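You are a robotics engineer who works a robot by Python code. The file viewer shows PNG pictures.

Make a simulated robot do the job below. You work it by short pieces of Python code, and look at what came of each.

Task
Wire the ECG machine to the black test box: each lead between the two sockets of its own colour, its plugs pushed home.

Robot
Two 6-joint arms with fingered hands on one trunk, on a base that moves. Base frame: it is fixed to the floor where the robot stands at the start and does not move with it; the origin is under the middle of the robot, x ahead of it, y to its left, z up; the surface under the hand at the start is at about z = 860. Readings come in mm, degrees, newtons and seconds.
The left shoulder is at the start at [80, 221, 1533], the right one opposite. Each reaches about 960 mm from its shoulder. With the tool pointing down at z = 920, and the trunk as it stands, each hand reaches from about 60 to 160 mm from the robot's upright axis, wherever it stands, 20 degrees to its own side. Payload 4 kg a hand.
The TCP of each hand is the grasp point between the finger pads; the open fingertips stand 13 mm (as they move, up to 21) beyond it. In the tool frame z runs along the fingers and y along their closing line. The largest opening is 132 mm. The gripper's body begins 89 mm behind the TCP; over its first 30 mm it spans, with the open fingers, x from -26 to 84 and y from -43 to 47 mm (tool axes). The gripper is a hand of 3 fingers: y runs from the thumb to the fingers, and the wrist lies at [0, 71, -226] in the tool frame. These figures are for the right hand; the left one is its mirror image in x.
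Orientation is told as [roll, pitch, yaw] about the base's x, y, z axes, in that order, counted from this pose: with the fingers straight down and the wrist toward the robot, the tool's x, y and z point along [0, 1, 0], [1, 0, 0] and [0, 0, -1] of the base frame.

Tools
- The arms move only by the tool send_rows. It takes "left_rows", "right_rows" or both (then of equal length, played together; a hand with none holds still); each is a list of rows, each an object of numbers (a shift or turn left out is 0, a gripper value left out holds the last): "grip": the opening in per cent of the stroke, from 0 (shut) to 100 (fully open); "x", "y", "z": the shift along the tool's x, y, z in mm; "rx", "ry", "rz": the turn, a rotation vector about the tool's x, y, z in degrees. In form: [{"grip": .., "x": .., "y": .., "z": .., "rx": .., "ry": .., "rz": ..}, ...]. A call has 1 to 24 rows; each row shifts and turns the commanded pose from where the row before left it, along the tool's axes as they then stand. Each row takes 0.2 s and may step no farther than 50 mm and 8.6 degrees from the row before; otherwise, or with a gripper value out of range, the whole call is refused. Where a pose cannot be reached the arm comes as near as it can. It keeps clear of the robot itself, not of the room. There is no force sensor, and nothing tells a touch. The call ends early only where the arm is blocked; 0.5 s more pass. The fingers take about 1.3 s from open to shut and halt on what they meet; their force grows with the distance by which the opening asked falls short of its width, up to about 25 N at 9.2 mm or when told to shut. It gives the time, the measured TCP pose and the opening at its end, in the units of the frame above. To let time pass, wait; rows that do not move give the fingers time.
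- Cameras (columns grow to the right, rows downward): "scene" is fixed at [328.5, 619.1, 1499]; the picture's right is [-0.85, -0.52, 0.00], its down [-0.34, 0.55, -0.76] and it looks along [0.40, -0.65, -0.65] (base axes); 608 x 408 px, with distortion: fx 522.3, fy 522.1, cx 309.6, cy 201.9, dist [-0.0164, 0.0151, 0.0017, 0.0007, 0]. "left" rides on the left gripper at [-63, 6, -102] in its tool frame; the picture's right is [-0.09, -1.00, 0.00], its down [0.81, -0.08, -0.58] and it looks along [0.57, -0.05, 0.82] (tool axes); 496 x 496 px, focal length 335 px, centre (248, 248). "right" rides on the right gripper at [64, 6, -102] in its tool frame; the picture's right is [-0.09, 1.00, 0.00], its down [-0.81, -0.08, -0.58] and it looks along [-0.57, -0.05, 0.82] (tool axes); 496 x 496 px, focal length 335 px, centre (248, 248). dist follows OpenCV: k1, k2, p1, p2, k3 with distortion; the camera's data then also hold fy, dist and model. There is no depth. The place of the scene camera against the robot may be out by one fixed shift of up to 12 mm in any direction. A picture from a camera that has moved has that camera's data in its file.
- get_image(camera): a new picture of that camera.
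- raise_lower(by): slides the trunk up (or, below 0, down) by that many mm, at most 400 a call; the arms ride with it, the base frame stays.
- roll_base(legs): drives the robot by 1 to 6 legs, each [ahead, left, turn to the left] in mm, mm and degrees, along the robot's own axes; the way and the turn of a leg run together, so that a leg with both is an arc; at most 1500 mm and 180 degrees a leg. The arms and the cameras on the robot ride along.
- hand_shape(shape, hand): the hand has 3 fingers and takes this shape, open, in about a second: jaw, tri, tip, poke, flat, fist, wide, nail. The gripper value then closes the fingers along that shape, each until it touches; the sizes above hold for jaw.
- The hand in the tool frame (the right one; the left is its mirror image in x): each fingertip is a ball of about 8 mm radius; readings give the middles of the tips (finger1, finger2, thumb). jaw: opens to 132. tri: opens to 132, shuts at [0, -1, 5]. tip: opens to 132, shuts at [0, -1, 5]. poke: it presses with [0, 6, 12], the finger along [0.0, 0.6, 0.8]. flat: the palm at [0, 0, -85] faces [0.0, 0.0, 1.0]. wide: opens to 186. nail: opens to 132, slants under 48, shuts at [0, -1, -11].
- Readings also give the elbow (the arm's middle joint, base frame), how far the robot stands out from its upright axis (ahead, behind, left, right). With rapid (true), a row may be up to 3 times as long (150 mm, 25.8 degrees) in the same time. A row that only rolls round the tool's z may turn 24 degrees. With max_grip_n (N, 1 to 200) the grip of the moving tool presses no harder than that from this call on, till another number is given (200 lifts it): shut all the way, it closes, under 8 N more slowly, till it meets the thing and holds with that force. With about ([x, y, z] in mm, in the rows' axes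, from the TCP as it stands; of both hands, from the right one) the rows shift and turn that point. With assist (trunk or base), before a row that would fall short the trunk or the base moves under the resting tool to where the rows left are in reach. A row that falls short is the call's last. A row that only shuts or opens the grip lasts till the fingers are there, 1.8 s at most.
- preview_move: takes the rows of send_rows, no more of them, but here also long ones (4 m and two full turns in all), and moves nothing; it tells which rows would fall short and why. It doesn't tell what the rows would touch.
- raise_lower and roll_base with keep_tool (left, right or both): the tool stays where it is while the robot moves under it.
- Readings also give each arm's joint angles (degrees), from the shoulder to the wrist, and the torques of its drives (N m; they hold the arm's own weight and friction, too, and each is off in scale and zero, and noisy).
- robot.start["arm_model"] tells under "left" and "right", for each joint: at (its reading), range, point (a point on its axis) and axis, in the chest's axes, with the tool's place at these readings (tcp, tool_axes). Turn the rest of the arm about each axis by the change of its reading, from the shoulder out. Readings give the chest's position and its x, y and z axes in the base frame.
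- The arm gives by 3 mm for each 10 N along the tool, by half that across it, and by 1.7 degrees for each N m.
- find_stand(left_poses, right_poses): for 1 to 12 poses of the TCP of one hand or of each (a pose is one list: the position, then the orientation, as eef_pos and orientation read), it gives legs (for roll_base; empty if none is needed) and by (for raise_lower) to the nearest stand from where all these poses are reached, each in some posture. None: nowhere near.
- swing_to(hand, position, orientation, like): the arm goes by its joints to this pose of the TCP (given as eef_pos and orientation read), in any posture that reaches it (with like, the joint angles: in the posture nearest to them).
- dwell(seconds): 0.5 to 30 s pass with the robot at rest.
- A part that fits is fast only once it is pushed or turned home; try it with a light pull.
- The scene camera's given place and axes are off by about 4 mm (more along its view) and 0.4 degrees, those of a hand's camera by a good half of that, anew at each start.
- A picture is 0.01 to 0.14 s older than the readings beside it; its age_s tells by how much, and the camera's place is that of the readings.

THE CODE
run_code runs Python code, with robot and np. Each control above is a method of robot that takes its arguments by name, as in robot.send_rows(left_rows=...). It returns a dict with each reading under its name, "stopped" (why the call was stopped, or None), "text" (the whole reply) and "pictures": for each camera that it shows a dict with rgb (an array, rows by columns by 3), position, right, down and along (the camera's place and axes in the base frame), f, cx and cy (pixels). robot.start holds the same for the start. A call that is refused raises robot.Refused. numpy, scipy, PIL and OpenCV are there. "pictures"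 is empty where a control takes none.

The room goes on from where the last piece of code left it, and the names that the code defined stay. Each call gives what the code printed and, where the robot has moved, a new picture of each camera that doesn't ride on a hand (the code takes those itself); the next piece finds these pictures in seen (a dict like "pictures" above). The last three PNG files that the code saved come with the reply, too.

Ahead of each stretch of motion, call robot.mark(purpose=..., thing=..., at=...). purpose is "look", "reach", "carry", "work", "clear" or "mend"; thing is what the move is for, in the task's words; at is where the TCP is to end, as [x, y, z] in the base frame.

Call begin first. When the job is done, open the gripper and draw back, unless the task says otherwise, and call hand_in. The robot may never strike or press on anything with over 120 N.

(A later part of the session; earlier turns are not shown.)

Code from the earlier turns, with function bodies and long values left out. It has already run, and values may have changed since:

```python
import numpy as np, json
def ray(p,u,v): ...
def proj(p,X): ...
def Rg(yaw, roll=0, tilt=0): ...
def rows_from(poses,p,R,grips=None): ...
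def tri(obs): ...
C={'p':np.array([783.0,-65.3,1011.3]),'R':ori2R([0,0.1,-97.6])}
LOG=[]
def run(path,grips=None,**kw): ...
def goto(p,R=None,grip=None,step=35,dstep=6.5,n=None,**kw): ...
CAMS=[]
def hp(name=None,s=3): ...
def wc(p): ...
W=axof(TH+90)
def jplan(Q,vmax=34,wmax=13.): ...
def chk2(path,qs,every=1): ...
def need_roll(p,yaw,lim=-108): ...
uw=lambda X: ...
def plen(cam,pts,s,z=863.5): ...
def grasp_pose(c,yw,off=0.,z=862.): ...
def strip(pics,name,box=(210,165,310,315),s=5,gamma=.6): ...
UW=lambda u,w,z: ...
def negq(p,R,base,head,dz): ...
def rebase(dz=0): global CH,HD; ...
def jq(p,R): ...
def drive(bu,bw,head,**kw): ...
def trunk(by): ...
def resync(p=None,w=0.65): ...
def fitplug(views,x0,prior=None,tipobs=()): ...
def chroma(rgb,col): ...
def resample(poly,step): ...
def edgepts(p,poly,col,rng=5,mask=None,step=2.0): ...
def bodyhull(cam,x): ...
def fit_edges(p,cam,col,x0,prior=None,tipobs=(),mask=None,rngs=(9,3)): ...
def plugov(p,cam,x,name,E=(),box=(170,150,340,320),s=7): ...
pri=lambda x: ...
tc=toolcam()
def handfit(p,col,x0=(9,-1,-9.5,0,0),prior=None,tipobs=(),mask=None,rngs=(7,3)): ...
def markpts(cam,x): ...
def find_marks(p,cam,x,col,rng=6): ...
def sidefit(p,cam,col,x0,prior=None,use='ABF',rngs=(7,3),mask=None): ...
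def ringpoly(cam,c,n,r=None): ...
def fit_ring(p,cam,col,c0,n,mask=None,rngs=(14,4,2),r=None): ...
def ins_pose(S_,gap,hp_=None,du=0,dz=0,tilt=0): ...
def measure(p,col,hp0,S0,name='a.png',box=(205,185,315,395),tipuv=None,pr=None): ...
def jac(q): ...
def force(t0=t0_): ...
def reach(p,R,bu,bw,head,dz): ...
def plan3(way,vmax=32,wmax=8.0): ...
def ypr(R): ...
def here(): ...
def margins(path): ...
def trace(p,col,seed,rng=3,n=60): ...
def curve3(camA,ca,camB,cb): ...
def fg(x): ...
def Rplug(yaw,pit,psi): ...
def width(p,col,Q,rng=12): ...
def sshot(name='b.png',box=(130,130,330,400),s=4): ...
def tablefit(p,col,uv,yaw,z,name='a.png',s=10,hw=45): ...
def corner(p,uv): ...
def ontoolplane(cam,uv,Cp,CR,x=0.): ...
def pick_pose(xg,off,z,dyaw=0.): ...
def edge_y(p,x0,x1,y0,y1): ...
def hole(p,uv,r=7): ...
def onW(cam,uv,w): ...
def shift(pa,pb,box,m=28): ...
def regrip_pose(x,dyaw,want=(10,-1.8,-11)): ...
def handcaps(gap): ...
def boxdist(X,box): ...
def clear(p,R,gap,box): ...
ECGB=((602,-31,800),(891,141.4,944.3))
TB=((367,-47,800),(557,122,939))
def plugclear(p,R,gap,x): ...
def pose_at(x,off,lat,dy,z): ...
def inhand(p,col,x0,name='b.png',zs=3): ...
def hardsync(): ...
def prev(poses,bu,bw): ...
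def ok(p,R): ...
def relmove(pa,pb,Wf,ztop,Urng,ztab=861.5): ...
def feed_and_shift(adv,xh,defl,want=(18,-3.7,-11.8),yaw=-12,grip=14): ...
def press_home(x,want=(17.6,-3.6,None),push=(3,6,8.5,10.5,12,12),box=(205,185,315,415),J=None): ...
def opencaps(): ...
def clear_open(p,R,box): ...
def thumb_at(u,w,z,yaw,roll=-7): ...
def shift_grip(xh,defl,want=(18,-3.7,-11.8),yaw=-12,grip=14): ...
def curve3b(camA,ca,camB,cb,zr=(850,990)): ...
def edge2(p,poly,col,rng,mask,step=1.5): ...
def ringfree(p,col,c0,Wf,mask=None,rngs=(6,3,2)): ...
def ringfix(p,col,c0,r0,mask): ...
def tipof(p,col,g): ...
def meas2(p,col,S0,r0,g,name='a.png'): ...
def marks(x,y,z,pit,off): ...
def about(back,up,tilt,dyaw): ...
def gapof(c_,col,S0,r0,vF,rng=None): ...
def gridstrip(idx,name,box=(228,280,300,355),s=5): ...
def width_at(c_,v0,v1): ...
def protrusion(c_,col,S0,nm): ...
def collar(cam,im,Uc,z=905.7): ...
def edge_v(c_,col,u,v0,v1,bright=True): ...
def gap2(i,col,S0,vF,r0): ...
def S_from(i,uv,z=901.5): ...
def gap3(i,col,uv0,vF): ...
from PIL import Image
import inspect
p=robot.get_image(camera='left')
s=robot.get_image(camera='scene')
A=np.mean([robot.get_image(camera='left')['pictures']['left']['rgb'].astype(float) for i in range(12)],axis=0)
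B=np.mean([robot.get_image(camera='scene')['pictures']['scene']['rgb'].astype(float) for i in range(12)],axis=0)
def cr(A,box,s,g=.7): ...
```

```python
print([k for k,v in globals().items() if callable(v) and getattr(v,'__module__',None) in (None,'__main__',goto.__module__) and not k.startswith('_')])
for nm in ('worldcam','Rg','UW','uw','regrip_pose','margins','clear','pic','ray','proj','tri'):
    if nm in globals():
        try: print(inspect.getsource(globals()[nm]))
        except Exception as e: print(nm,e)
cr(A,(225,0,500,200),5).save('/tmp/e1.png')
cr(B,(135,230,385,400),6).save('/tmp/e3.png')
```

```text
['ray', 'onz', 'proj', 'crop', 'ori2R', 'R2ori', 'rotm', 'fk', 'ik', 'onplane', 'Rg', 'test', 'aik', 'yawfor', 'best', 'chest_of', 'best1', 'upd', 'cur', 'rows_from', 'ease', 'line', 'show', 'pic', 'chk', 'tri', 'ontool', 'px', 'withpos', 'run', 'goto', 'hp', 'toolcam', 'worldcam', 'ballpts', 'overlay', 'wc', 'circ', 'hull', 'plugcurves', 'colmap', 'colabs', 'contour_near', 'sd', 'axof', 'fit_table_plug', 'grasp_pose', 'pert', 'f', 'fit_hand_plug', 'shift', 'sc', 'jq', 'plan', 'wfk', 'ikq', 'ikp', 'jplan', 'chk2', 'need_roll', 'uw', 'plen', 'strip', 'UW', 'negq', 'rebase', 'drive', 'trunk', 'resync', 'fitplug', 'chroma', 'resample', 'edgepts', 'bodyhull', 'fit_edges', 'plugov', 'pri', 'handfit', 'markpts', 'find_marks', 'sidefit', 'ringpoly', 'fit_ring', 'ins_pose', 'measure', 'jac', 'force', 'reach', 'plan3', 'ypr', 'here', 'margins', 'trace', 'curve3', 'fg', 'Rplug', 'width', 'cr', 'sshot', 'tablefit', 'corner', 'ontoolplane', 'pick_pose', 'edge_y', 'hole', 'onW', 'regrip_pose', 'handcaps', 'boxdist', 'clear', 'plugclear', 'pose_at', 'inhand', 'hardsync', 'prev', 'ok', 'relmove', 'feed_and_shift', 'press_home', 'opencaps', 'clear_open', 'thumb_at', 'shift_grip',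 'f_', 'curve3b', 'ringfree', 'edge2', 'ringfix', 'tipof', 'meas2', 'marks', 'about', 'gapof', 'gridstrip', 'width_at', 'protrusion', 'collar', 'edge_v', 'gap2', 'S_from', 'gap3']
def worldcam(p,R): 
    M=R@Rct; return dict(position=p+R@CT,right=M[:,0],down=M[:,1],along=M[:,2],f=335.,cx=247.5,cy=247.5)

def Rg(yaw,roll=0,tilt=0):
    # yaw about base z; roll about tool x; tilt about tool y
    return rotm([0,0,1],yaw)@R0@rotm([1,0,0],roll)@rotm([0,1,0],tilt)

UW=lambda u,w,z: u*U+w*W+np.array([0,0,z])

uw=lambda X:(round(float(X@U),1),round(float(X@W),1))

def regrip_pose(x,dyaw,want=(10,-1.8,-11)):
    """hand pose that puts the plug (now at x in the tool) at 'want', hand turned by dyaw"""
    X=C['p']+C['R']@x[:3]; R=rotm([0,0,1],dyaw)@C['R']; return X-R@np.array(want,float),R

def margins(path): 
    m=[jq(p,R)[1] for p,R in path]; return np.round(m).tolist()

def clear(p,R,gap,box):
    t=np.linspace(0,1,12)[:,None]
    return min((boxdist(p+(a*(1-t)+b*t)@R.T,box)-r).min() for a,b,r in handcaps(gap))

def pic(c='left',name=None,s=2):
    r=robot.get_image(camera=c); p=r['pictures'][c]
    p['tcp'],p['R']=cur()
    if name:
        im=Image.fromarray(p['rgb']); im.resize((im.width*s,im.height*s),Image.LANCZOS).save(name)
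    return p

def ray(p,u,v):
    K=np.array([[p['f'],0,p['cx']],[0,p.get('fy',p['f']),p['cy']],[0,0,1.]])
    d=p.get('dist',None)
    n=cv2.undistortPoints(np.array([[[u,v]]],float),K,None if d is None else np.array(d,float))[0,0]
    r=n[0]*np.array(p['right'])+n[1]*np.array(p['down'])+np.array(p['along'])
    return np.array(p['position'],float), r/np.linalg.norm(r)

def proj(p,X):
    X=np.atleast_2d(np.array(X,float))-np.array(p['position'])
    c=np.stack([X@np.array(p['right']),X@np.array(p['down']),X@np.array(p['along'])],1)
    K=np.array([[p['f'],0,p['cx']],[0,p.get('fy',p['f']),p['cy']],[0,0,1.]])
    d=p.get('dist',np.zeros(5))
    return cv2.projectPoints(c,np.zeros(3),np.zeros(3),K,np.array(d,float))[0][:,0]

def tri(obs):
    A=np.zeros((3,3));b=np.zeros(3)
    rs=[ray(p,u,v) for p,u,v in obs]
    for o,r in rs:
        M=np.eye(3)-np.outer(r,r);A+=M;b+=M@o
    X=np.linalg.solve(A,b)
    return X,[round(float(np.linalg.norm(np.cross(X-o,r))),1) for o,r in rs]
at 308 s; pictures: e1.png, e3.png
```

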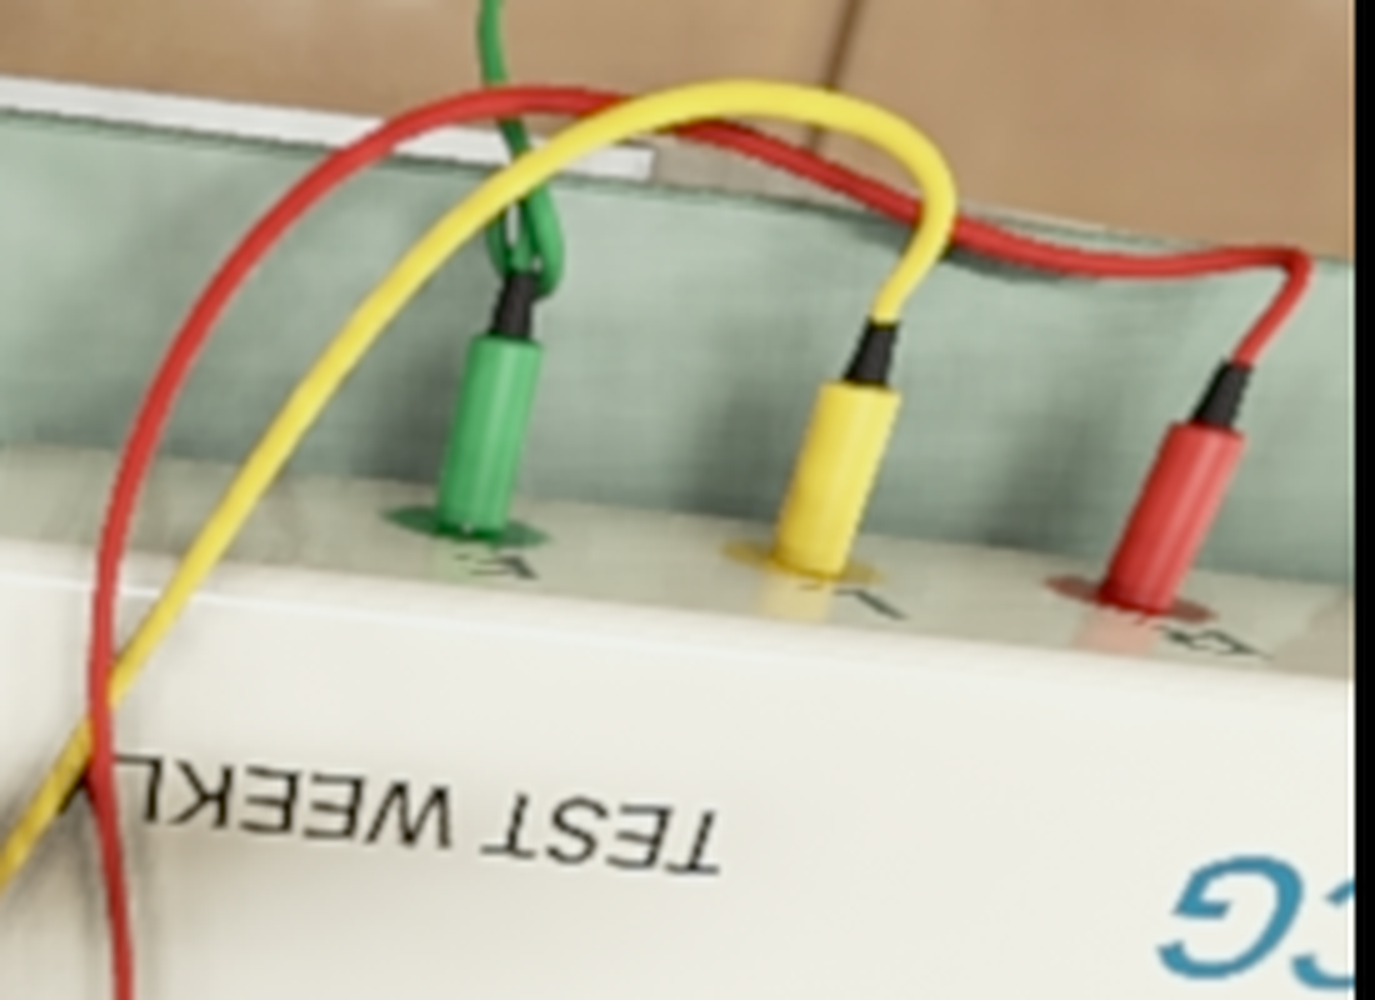

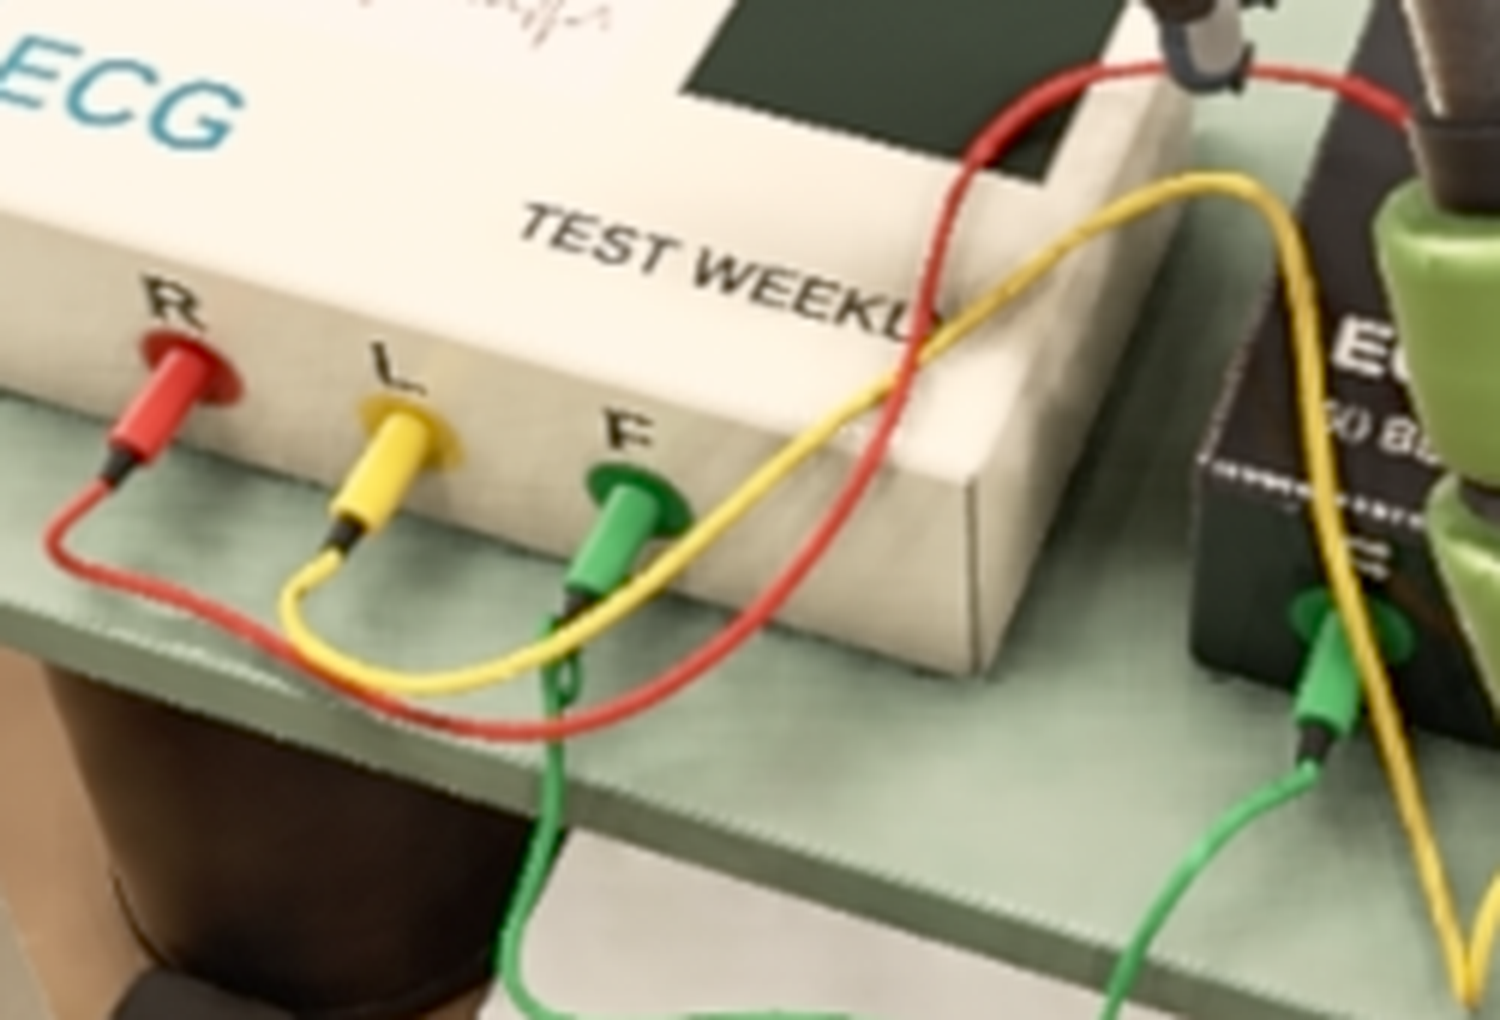

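```python
pl=p['pictures']['left']; ps=s['pictures']['scene']
L=lambda x,y:(225+x/5-.5,y/5-.5); S=lambda x,y:(135+x/6-.5,230+y/6-.5)
# reference points seen in both: collar ends
refs={'g':((518,275),(570,618)),'y':((885,320),(338,548)),'r':((1240,365),(112,482))}
for k,(a,b) in refs.items():
    X,e=tri([(pl,*L(*a)),(ps,*S(*b))]); print(k,uw(X),round(X[2],1),e)
yl=[(885,320),(915,260),(940,205),(915,145),(850,108),(750,93),(650,112),(550,160),(450,230),(350,340),(250,490),(180,600),(110,700),(0,875)]
ys=[(338,548),(295,595),(295,630),(340,668),(420,685),(500,670),(580,630),(660,570),(740,495),(830,425),(910,365),(1000,295),(1100,222),(1200,180)]
rl=[(1240,365),(1300,265),(1200,262),(1100,262),(1000,243),(900,205),(800,160),(700,125),(600,103),(520,98),(420,120),(320,180),(230,275),(160,390),(115,520),(98,680),(108,830),(125,995)]
rs=[(112,482),(55,540),(70,570),(170,597),(270,645),(370,700),(470,730),(550,733),(650,700),(750,620),(830,525),(890,420),(920,320),(950,205),(1020,110)]
from scipy.interpolate import splprep,splev
def dens(P,n): 
    t,u=splprep(np.array(P,float).T,s=0,k=3); return np.array(splev(np.linspace(0,1,n),t)).T
CAB={}
for nm,a,b in (('y',yl,ys),('r',rl,rs)):
    Bd=dens(b,250); out=[]
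    for q in dens(a,30):
        c=[tri([(pl,*L(*q)),(ps,*S(*w))]) for w in Bd]
        c=[(X,e[0]) for X,e in c if 850<X[2]<1010]
        if not c: continue
        X,e=min(c,key=lambda t:t[1]); out.append(X); print(nm,q.round(),uw(X),round(X[2]),e)
    CAB[nm]=np.array(out)
```

```text
g (682.7, 181.2) 932.1 [2.3, 2.3]
y (739.5, 179.7) 928.9 [3.0, 3.0]
r (798.9, 177.5) 923.4 [3.7, 3.7]
y [885. 320.] (759.2, 174.7) 874 0.1
y [905. 274.] (753.9, 182.9) 889 0.2
y [934. 228.] (749.6, 190.2) 904 0.2
y [936. 179.] (743.1, 196.8) 915 0.1
y [905. 136.] (734.5, 201.5) 920 0.1
y [860. 111.] (726.1, 203.8) 923 0.0
y [810.  98.] (717.6, 204.7) 925 0.1
y [758.  93.] (709.4, 204.6) 928 0.1
y [707.  97.] (701.6, 203.5) 931 0.0
y [657. 110.] (694.4, 201.6) 935 0.1
y [609. 129.] (687.0, 198.9) 939 0.1
y [563. 152.] (680.9, 195.9) 943 0.1
y [519. 179.] (674.5, 192.6) 949 0.0
y [477. 208.] (668.5, 189.2) 954 0.1
y [438. 241.] (663.6, 185.5) 959 0.1
y [401. 278.] (658.6, 181.5) 964 0.1
y [368. 317.] (654.7, 177.2) 968 0.0
y [337. 358.] (651.0, 172.8) 972 0.1
y [307. 400.] (648.0, 168.0) 973 0.1
y [279. 443.] (645.1, 162.9) 974 0.1
y [252. 487.] (642.3, 157.6) 975 0.1
y [225. 531.] (639.4, 152.0) 975 0.1
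y [197. 574.] (636.5, 146.3) 975 0.1
y [169. 617.] (633.0, 140.7) 976 0.2
y [139. 659.] (629.7, 135.0) 977 0.0
y [109. 701.] (626.0, 129.4) 978 0.1
y [ 80. 743.] (622.7, 123.6) 979 0.2
y [ 51. 786.] (619.0, 117.5) 980 0.0
y [ 25. 830.] (615.5, 110.9) 980 0.1
y [  0. 875.] (612.6, 103.6) 980 0.2
r [1240.  365.] (824.9, 173.4) 874 0.0
r [1312.  286.] (813.0, 187.8) 904 0.3
r [1283.  261.] (806.0, 190.8) 904 0.1
r [1208.  262.] (795.0, 189.6) 903 0.0
r [1136.  264.] (783.0, 188.4) 904 0.2
r [1069.  258.] (773.3, 188.1) 902 0.1
r [1000.  243.] (763.1, 189.0) 899 0.1
r [934. 220.] (752.1, 191.1) 898 0.1
r [870. 192.] (740.3, 193.9) 899 0.0
r [807. 163.] (728.1, 196.7) 901 0.2
r [742. 138.] (716.5, 199.1) 904 0.2
r [675. 118.] (704.3, 200.6) 908 0.0
r [606. 104.] (692.4, 201.4) 913 0.1
r [537.  98.] (680.8, 201.3) 919 0.2
r [467. 105.] (670.1, 199.7) 926 0.0
r [401. 128.] (660.6, 196.5) 933 0.2
r [341. 164.] (652.0, 192.0) 941 0.1
r [288. 209.] (644.8, 186.7) 949 0.0
r [241. 261.] (639.1, 180.9) 955 0.2
r [200. 318.] (633.8, 174.7) 963 0.2
r [166. 378.] (630.3, 168.0) 967 0.2
r [138. 442.] (627.1, 161.0) 972 0.0
r [118. 509.] (625.2, 153.4) 975 0.0
r [105. 578.] (624.1, 145.5) 978 0.0
r [ 99. 647.] (624.0, 137.3) 981 0.0
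r [ 99. 717.] (624.9, 128.3) 981 0.2
r [104. 787.] (626.1, 119.4) 984 0.1
r [111. 856.] (628.1, 109.3) 983 0.0
r [119. 926.] (630.3, 98.1) 982 0.1
r [125. 995.] (632.4, 85.6) 979 0.2
at 308 s; pictures: none, as the robot has not moved
```

```python
# correct the scene camera by the three collar ends, then the cables
true={'g':UW(686,181.5,898.5),'y':UW(746,181.5,898.5),'r':UW(806,182,898.5)}
from scipy.optimize import least_squares
def rs_(d):
    q=dict(ps); q['position']=np.array(ps['position'])+d[:3]; q2=dict(pl); q2['position']=np.array(pl['position'])+d[3:]
    return np.r_[np.concatenate([np.r_[proj(q,true[k])[0]-S(*refs[k][1]),proj(q2,true[k])[0]-L(*refs[k][0])] for k in true]),d*.05]
d=least_squares(rs_,np.zeros(6)).x; print(d,rs_(d)[:12].round(1))
ps2=dict(ps); ps2['position']=np.array(ps['position'])+d[:3]; pl2=dict(pl); pl2['position']=np.array(pl['position'])+d[3:]
for nm,a,b in (('y',yl,ys),('r',rl,rs)):
    Bd=dens(b,250); out=[]
    for q in dens(a,30):
        c=[tri([(pl2,*L(*q)),(ps2,*S(*w))]) for w in Bd]
        c=[(X,e[0]) for X,e in c if 850<X[2]<1010]
        X,e=min(c,key=lambda t:t[1]); out.append(X)
    CAB[nm]=np.array(out); print(nm,[(*np.round(uw(X)).tolist(),round(X[2])) for X in out[8:24]])
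way=[here(),(UW(680,163,1010),-176,0,0),(UW(696,171,945),-179,0,0)]
path=plan3(way); print(len(path),margins(path))
fin=[(UW(694,171,925),Rg(-179)),(UW(689,171,905),Rg(-179)),(UW(686,171,886.5),Rg(-179))]
print(margins(fin),[round(clear(a,b,18.5,ECGB),1) for a,b in path[-3:]+fin])
print(robot.preview_move(left_rows=rows_from(path+fin,C['p'],C['R'],None))['text'][:600])
```

```text
[-15.4  16.6  -1.8  -2.4   4.2  -3.2] [ 0.4 -0.1 -0.   1.8 -0.1 -0.  -0.3  0.3 -0.3  0.2  0.3 -2.1]
y [(709.0, 208.0, 899), (702.0, 206.0, 901), (694.0, 203.0, 904), (687.0, 200.0, 907), (680.0, 196.0, 912), (674.0, 192.0, 917), (668.0, 188.0, 922), (663.0, 183.0, 925), (658.0, 178.0, 930), (654.0, 173.0, 934), (651.0, 168.0, 937), (647.0, 162.0, 939), (644.0, 156.0, 940), (641.0, 150.0, 940), (637.0, 143.0, 941), (634.0, 137.0, 940)]
r [(748.0, 198.0, 871), (736.0, 201.0, 873), (723.0, 203.0, 875), (710.0, 205.0, 878), (698.0, 206.0, 882), (686.0, 206.0, 887), (674.0, 204.0, 892), (664.0, 200.0, 899), (654.0, 195.0, 906), (646.0, 189.0, 914), (640.0, 183.0, 920), (634.0, 176.0, 927), (630.0, 168.0, 932), (627.0, 160.0, 937), (624.0, 151.0, 941), (623.0, 142.0, 943)]
8 [9.0, 13.0, 17.0, 16.0, 15.0, 14.0, 13.0, 13.0]
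[14.0, 15.0, 16.0] [np.float64(39.5), np.float64(21.9), np.float64(15.8), np.float64(11.8), np.float64(4.7), np.float64(2.7)]
every row is in reach
left fingertips at the last pose, as now bent (base frame): [[558.0, 332.0, 884.0], [559.0, 308.0, 884.0], [708.0, 322.0, 886.0]]
at 308 s; pictures: scene
```

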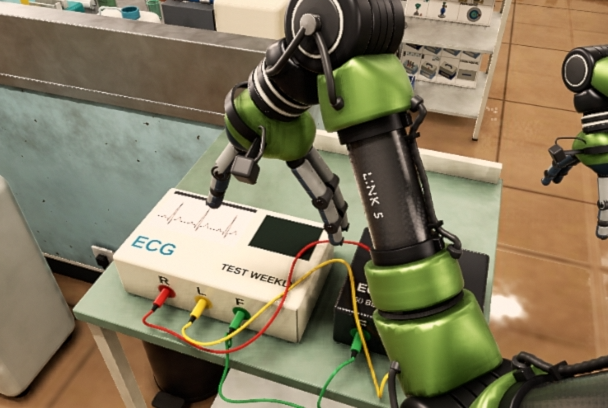

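```python
robot.mark(purpose='reach',thing='green plug in the ECG machine',at=UW(686,171,886.5).round(1).tolist())
run(path,[70,40,14,14,14,14,14,14],max_grip_n=25)
q=hp('a.png',2); sshot('b.png',box=(135,200,385,400),s=5)
```

```text
t 310.0 stopped None pos [642.3, 323.3, 947.1] ori [0.3, 0.5, -178.9] gap 22.5 q [24.5, 8.3, 0.0, 105.7, -14.2, -76.0, -159.1] chest [-34.9, 375.4, 1435.4]
   tips [[-12.0, 18.3, -11.7], [11.8, 17.4, -11.7], [-0.1, -16.6, -14.9]] tq [0.13, 14.33, -0.73, 5.41, -0.22, 0.2, -0.13]
   meas-cmd [2.3 0.7 2.1] rot [-0.29, -0.51, 0.1]
   cam in cmd tool [ -66.6    5.1 -103.3]
at 310 s; pictures: scene, a.png, b.png
```

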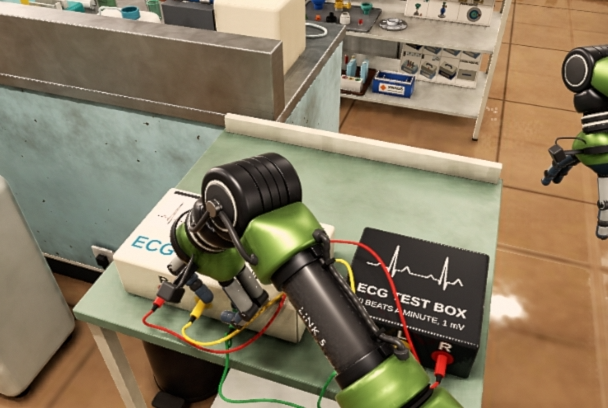

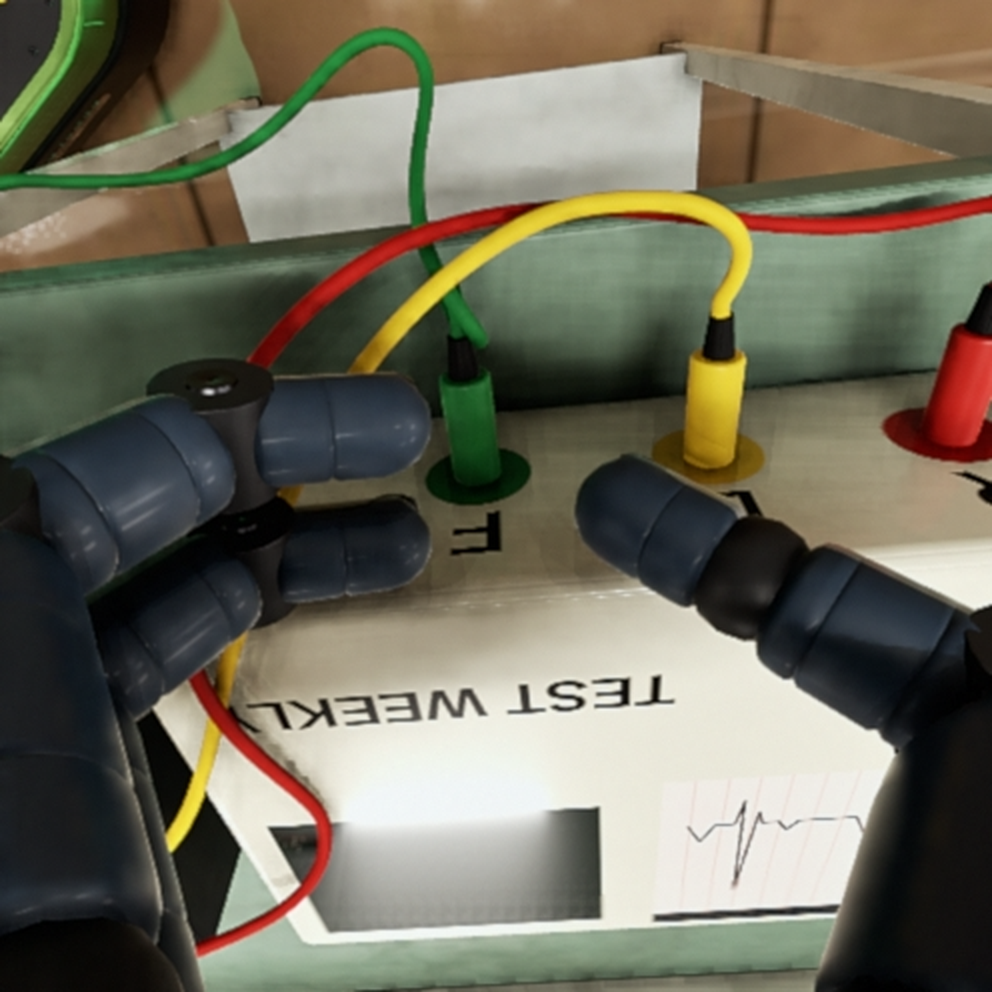

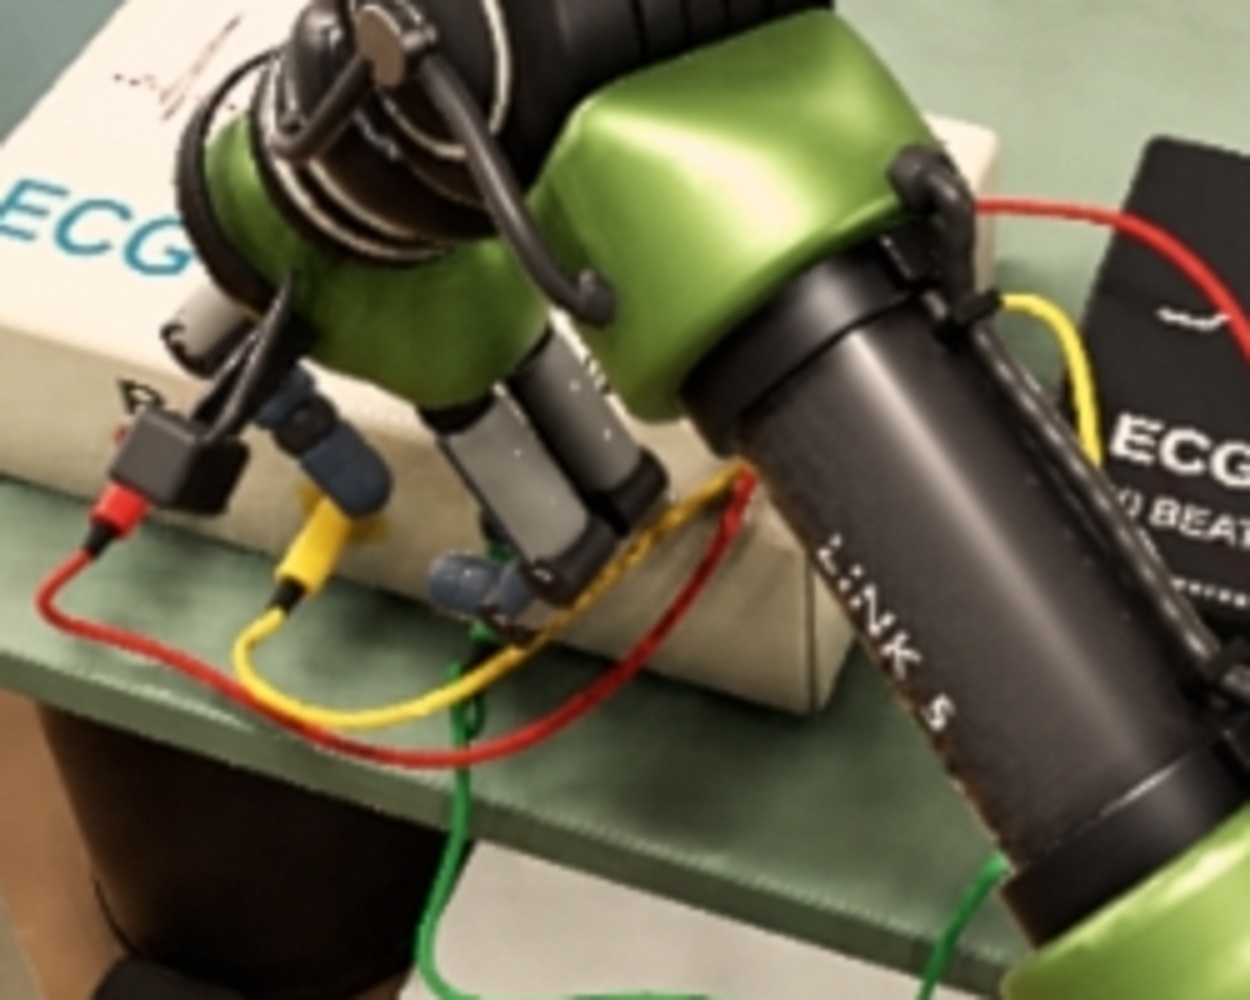

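```python
q=hp(); Cp,CR=q['C']
for col,S0 in (('g',UW(686,141,899)),('y',UW(746,141,899))):
    c,e,E2=fit_ring(q,tc,col,CR.T@(S0-Cp),CR.T@W,mask=lambda t:True,rngs=(9,3,2)); X=Cp+CR@c; print(col,uw(X),round(X[2],1),e,len(E2))
w=wc(q)
for nm,uv in (('g ring',(238.5,237.5)),('y ring',(353.5,227)),('g collar end',(229,168.5)),('y collar end',(360,157.5))):
    o,r=ray(w,*uv); X=o+r*(898.5-o[2])/r[2]; print(nm,uw(X))
    o,r=ray(q,*uv); X=o+r*(900-o[2])/r[2]; print('   by readings',uw(X))
cr(q['rgb'].astype(float),(190,120,400,270),7,.6).save('/tmp/e1.png')
```

```text
cam in cmd tool [ -66.6    5.1 -103.3]
g (686.4, 140.1) 901.4 0.2862502483101199 56
y (745.0, 138.5) 900.0 0.299806007441166 57
g ring (686.0, 137.7)
   by readings (688.8, 139.3)
y ring (745.7, 137.2)
   by readings (749.2, 138.7)
g collar end (686.7, 175.9)
   by readings (689.5, 178.1)
y collar end (746.2, 174.2)
   by readings (749.7, 176.2)
at 310 s; pictures: e1.png
```

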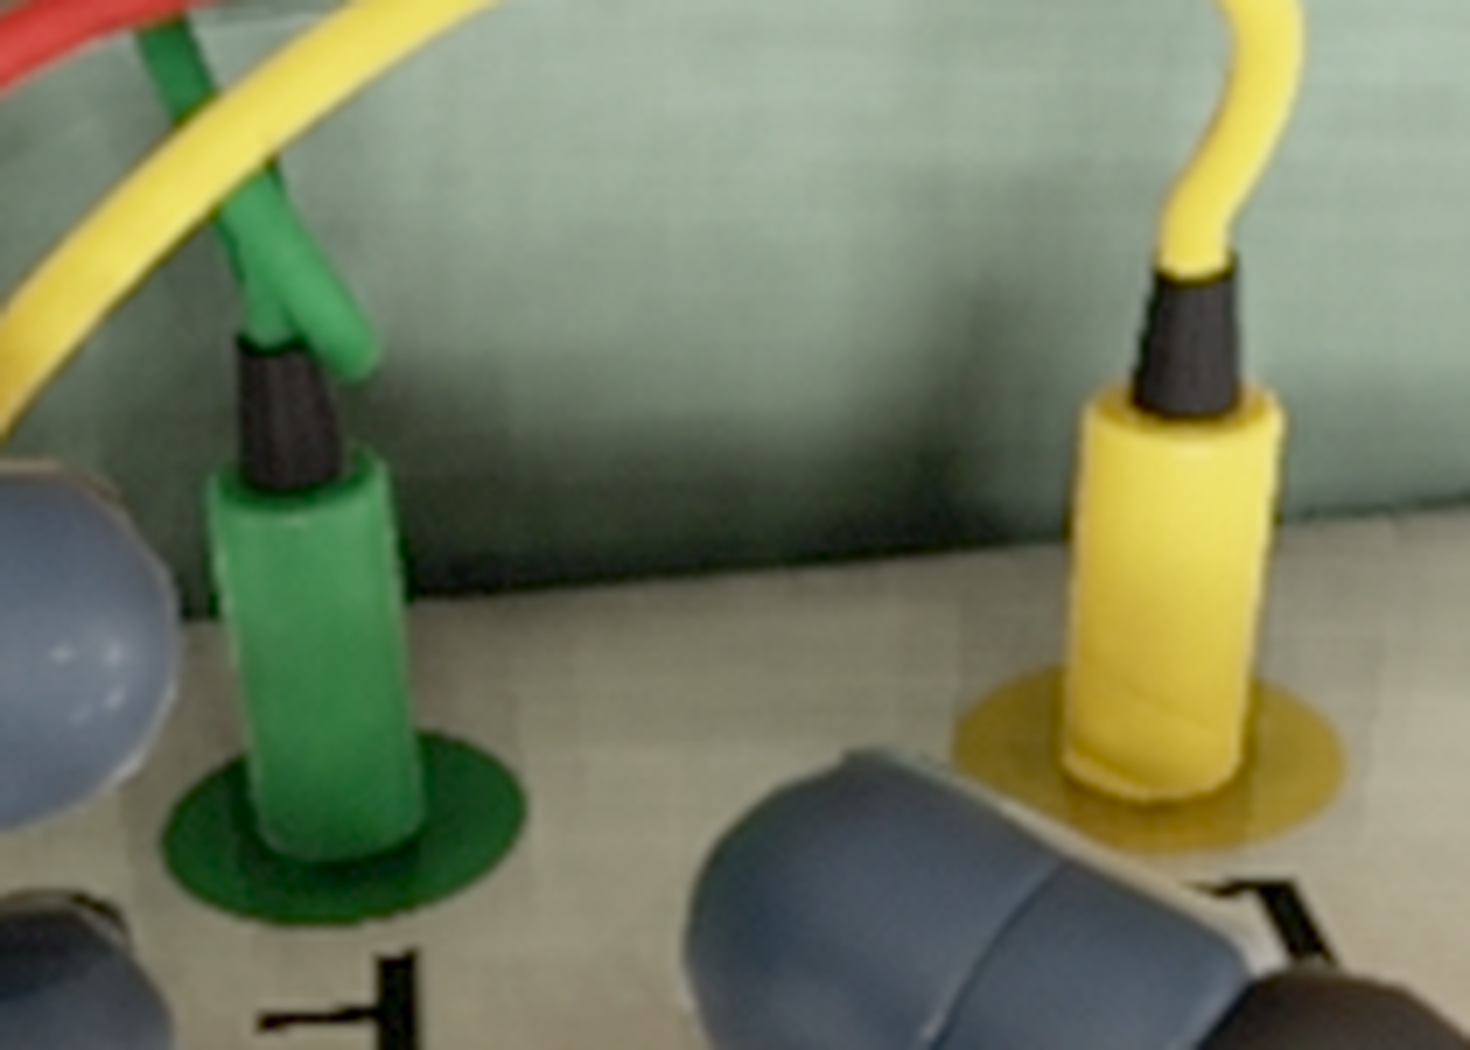

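```python
R_=Rg(-179)
run([(UW(695,171.5,932),R_),(UW(690.5,172,915),R_),(UW(687,172,899),R_),(UW(686.3,172,889),R_),(UW(686.3,172,886.8),R_)])
q=hp('b.png',2); sshot('c.png',box=(135,200,385,400),s=5)
x,Sg,d=measure(q,'g',[18,-3.7,-11.8,-11,0],UW(686,140,900))
```

```text
t 311.4 stopped None pos [634.3, 321.1, 890.1] ori [0.3, 0.5, -178.9] gap 18.3 q [23.8, 5.3, 0.0, 99.5, -15.4, -67.2, -155.9] chest [-35.2, 375.6, 1435.4]
   tips [[-12.0, 17.0, -11.6], [11.8, 17.2, -11.1], [-0.6, -18.2, -12.3]] tq [-0.47, 12.22, 0.02, 4.94, -0.09, 0.25, 0.0]
   meas-cmd [ 4.  -0.3  3.3] rot [-0.29, -0.51, 0.1]
   cam in cmd tool [ -65.     5.3 -102.7]
plug [ 19.8  -2.9  -9.1 -11.5  -5. ] [-0.  0.] ring [ 30.9  -5.5 -12.7] 0.23 75 world (685.3, 140.6) 899.5 
 hole-tip: dU 0.4 dW 16.5 dz 1.2
at 312 s; pictures: scene, b.png, c.png, a.png
```

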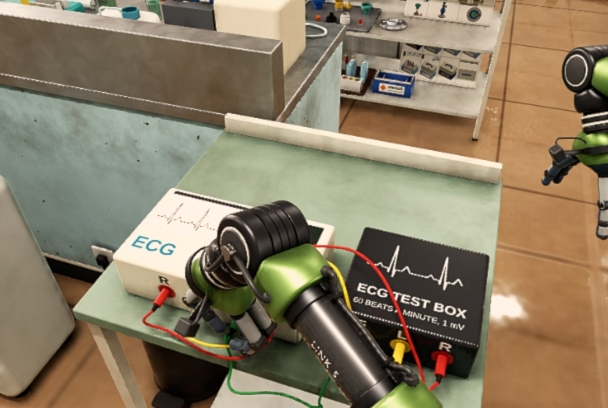

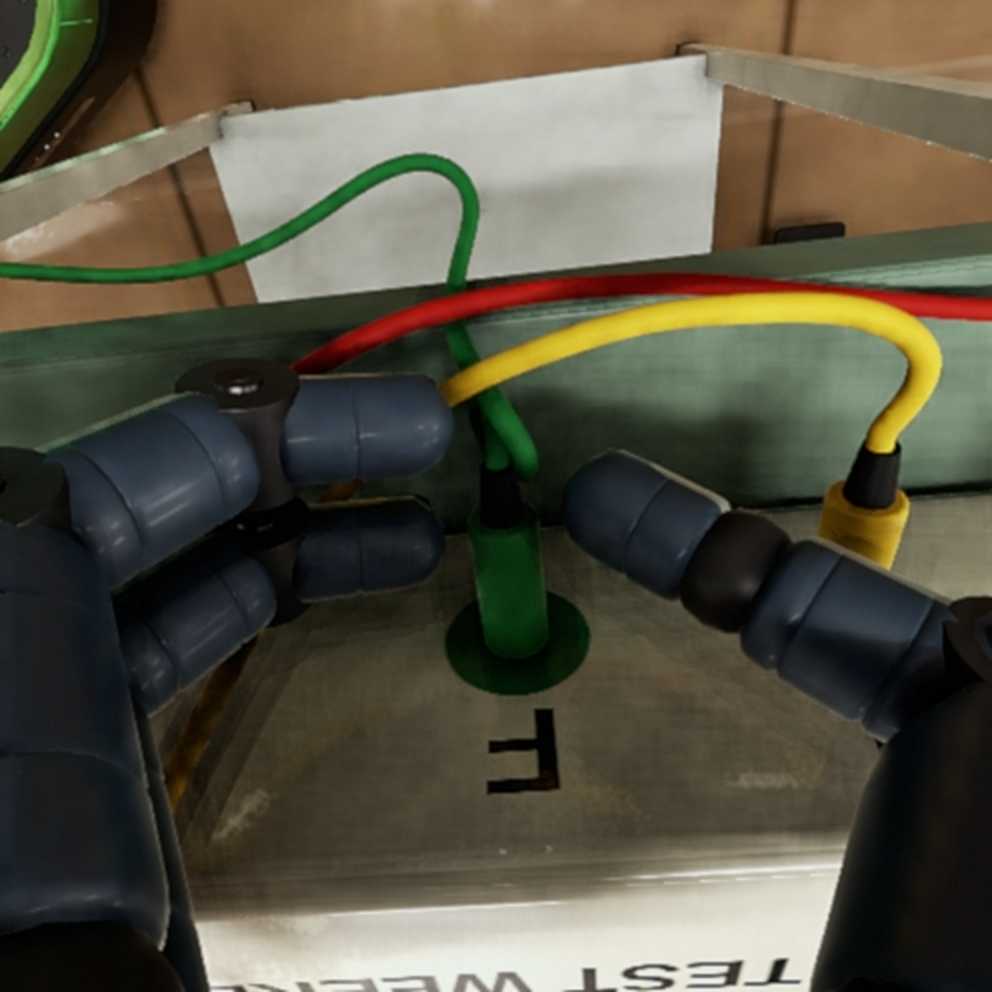

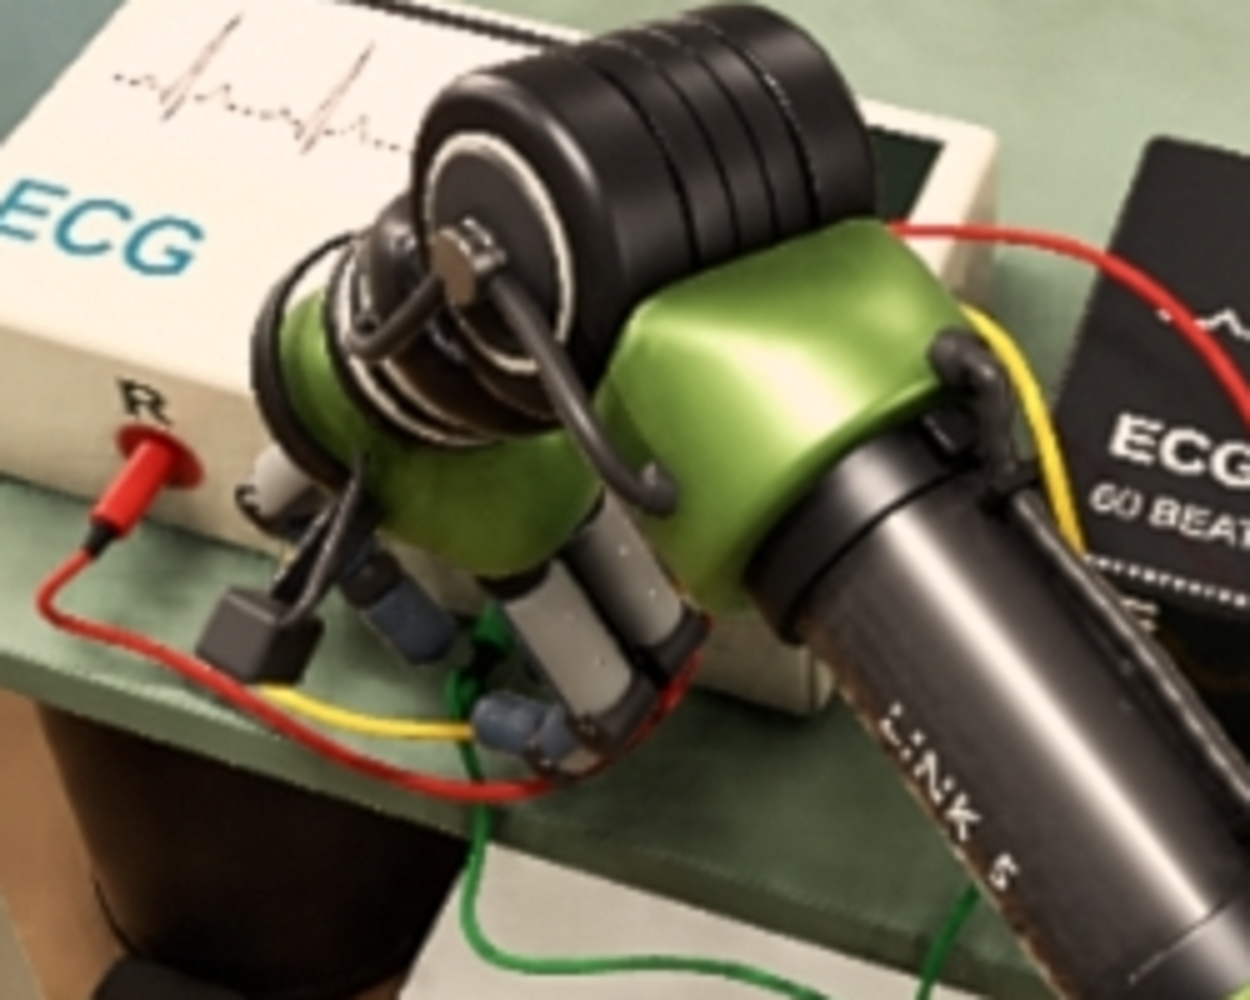

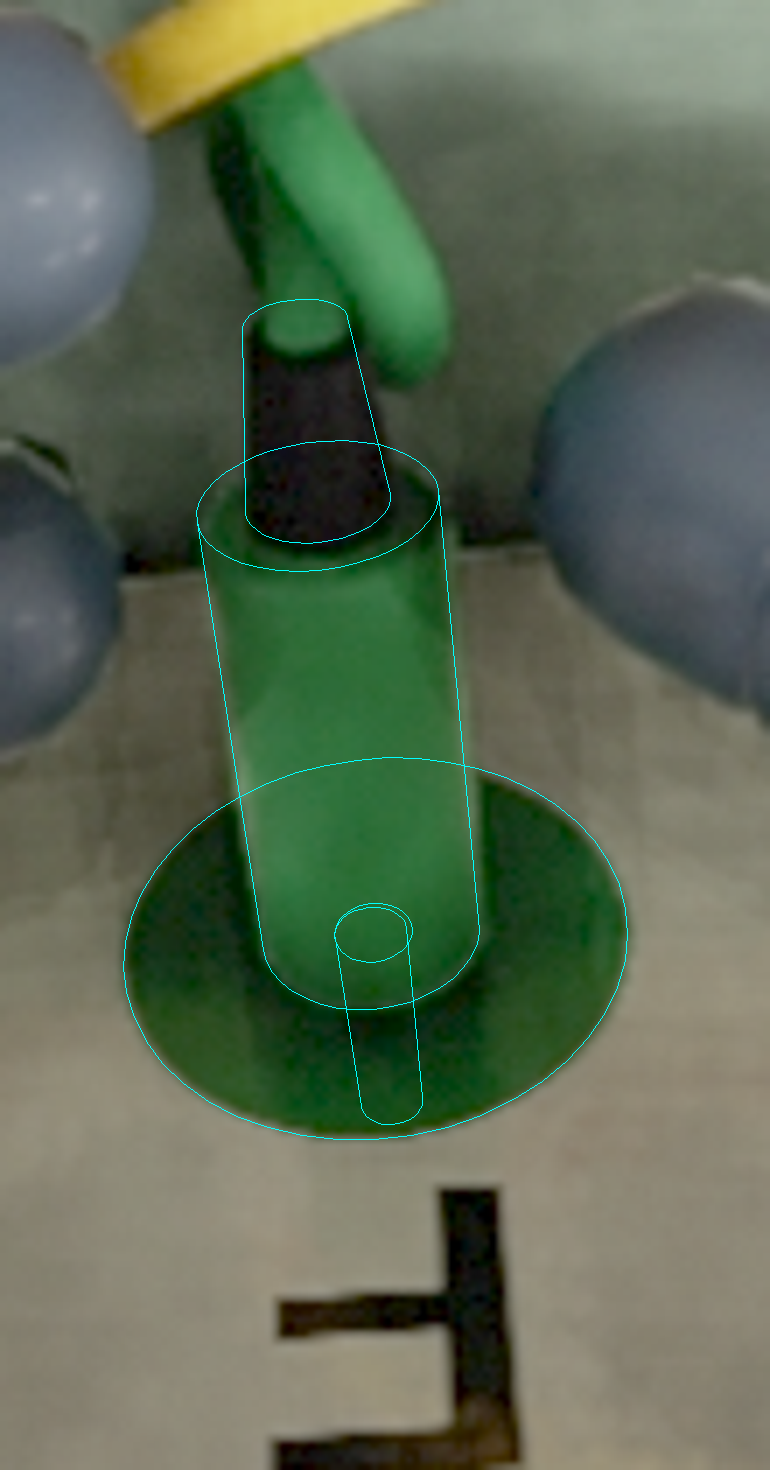

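```python
robot.mark(purpose='work',thing='green plug in the ECG machine: push home',at=(C['p']-W*2).round(1).tolist())
J0,b,c=press_home(np.array([17.6,-2.5,-11.8,-11,0]),push=(3,6,8.5,10,10))
```

```text
adjust (-1.1, 0.2) 0.0
t 313.0 stopped None pos [632.3, 322.0, 889.5] ori [0.3, 0.5, -178.9] gap 4.3 q [23.7, 5.1, 0.0, 99.8, -15.4, -67.3, -155.8] chest [-35.2, 375.5, 1435.4]
   tips [[-12.0, 7.5, -8.6], [12.4, 11.6, -11.6], [-0.1, -13.9, -11.2]] tq [-0.18, 14.21, -0.24, 5.43, -0.2, 0.22, -0.04]
   meas-cmd [3.1 0.6 2.7] rot [-0.29, -0.51, 0.1]
   cam in cmd tool [ -64.9    4.9 -103.7]
t 314.2 stopped None pos [632.0, 319.6, 889.2] ori [0.3, 0.2, -178.7] gap 2.2 q [23.1, 5.7, 0.0, 98.9, -16.1, -67.4, -155.1] chest [-35.9, 378.0, 1435.8]
   tips [[-12.0, 4.3, -11.2], [12.1, 9.7, -10.7], [0.0, -9.9, -13.7]] tq [-6.93, 17.87, -0.22, 5.91, 2.72, 1.27, 0.89]
   meas-cmd [0.6 7.9 2.4] rot [-0.3, -0.21, 0.3]
   cam in cmd tool [ -71.7    6.1 -103. ]
   F(U,W,z) 0.2 -15.5 0.0
at 314 s; pictures: scene, b.png, a.png
```

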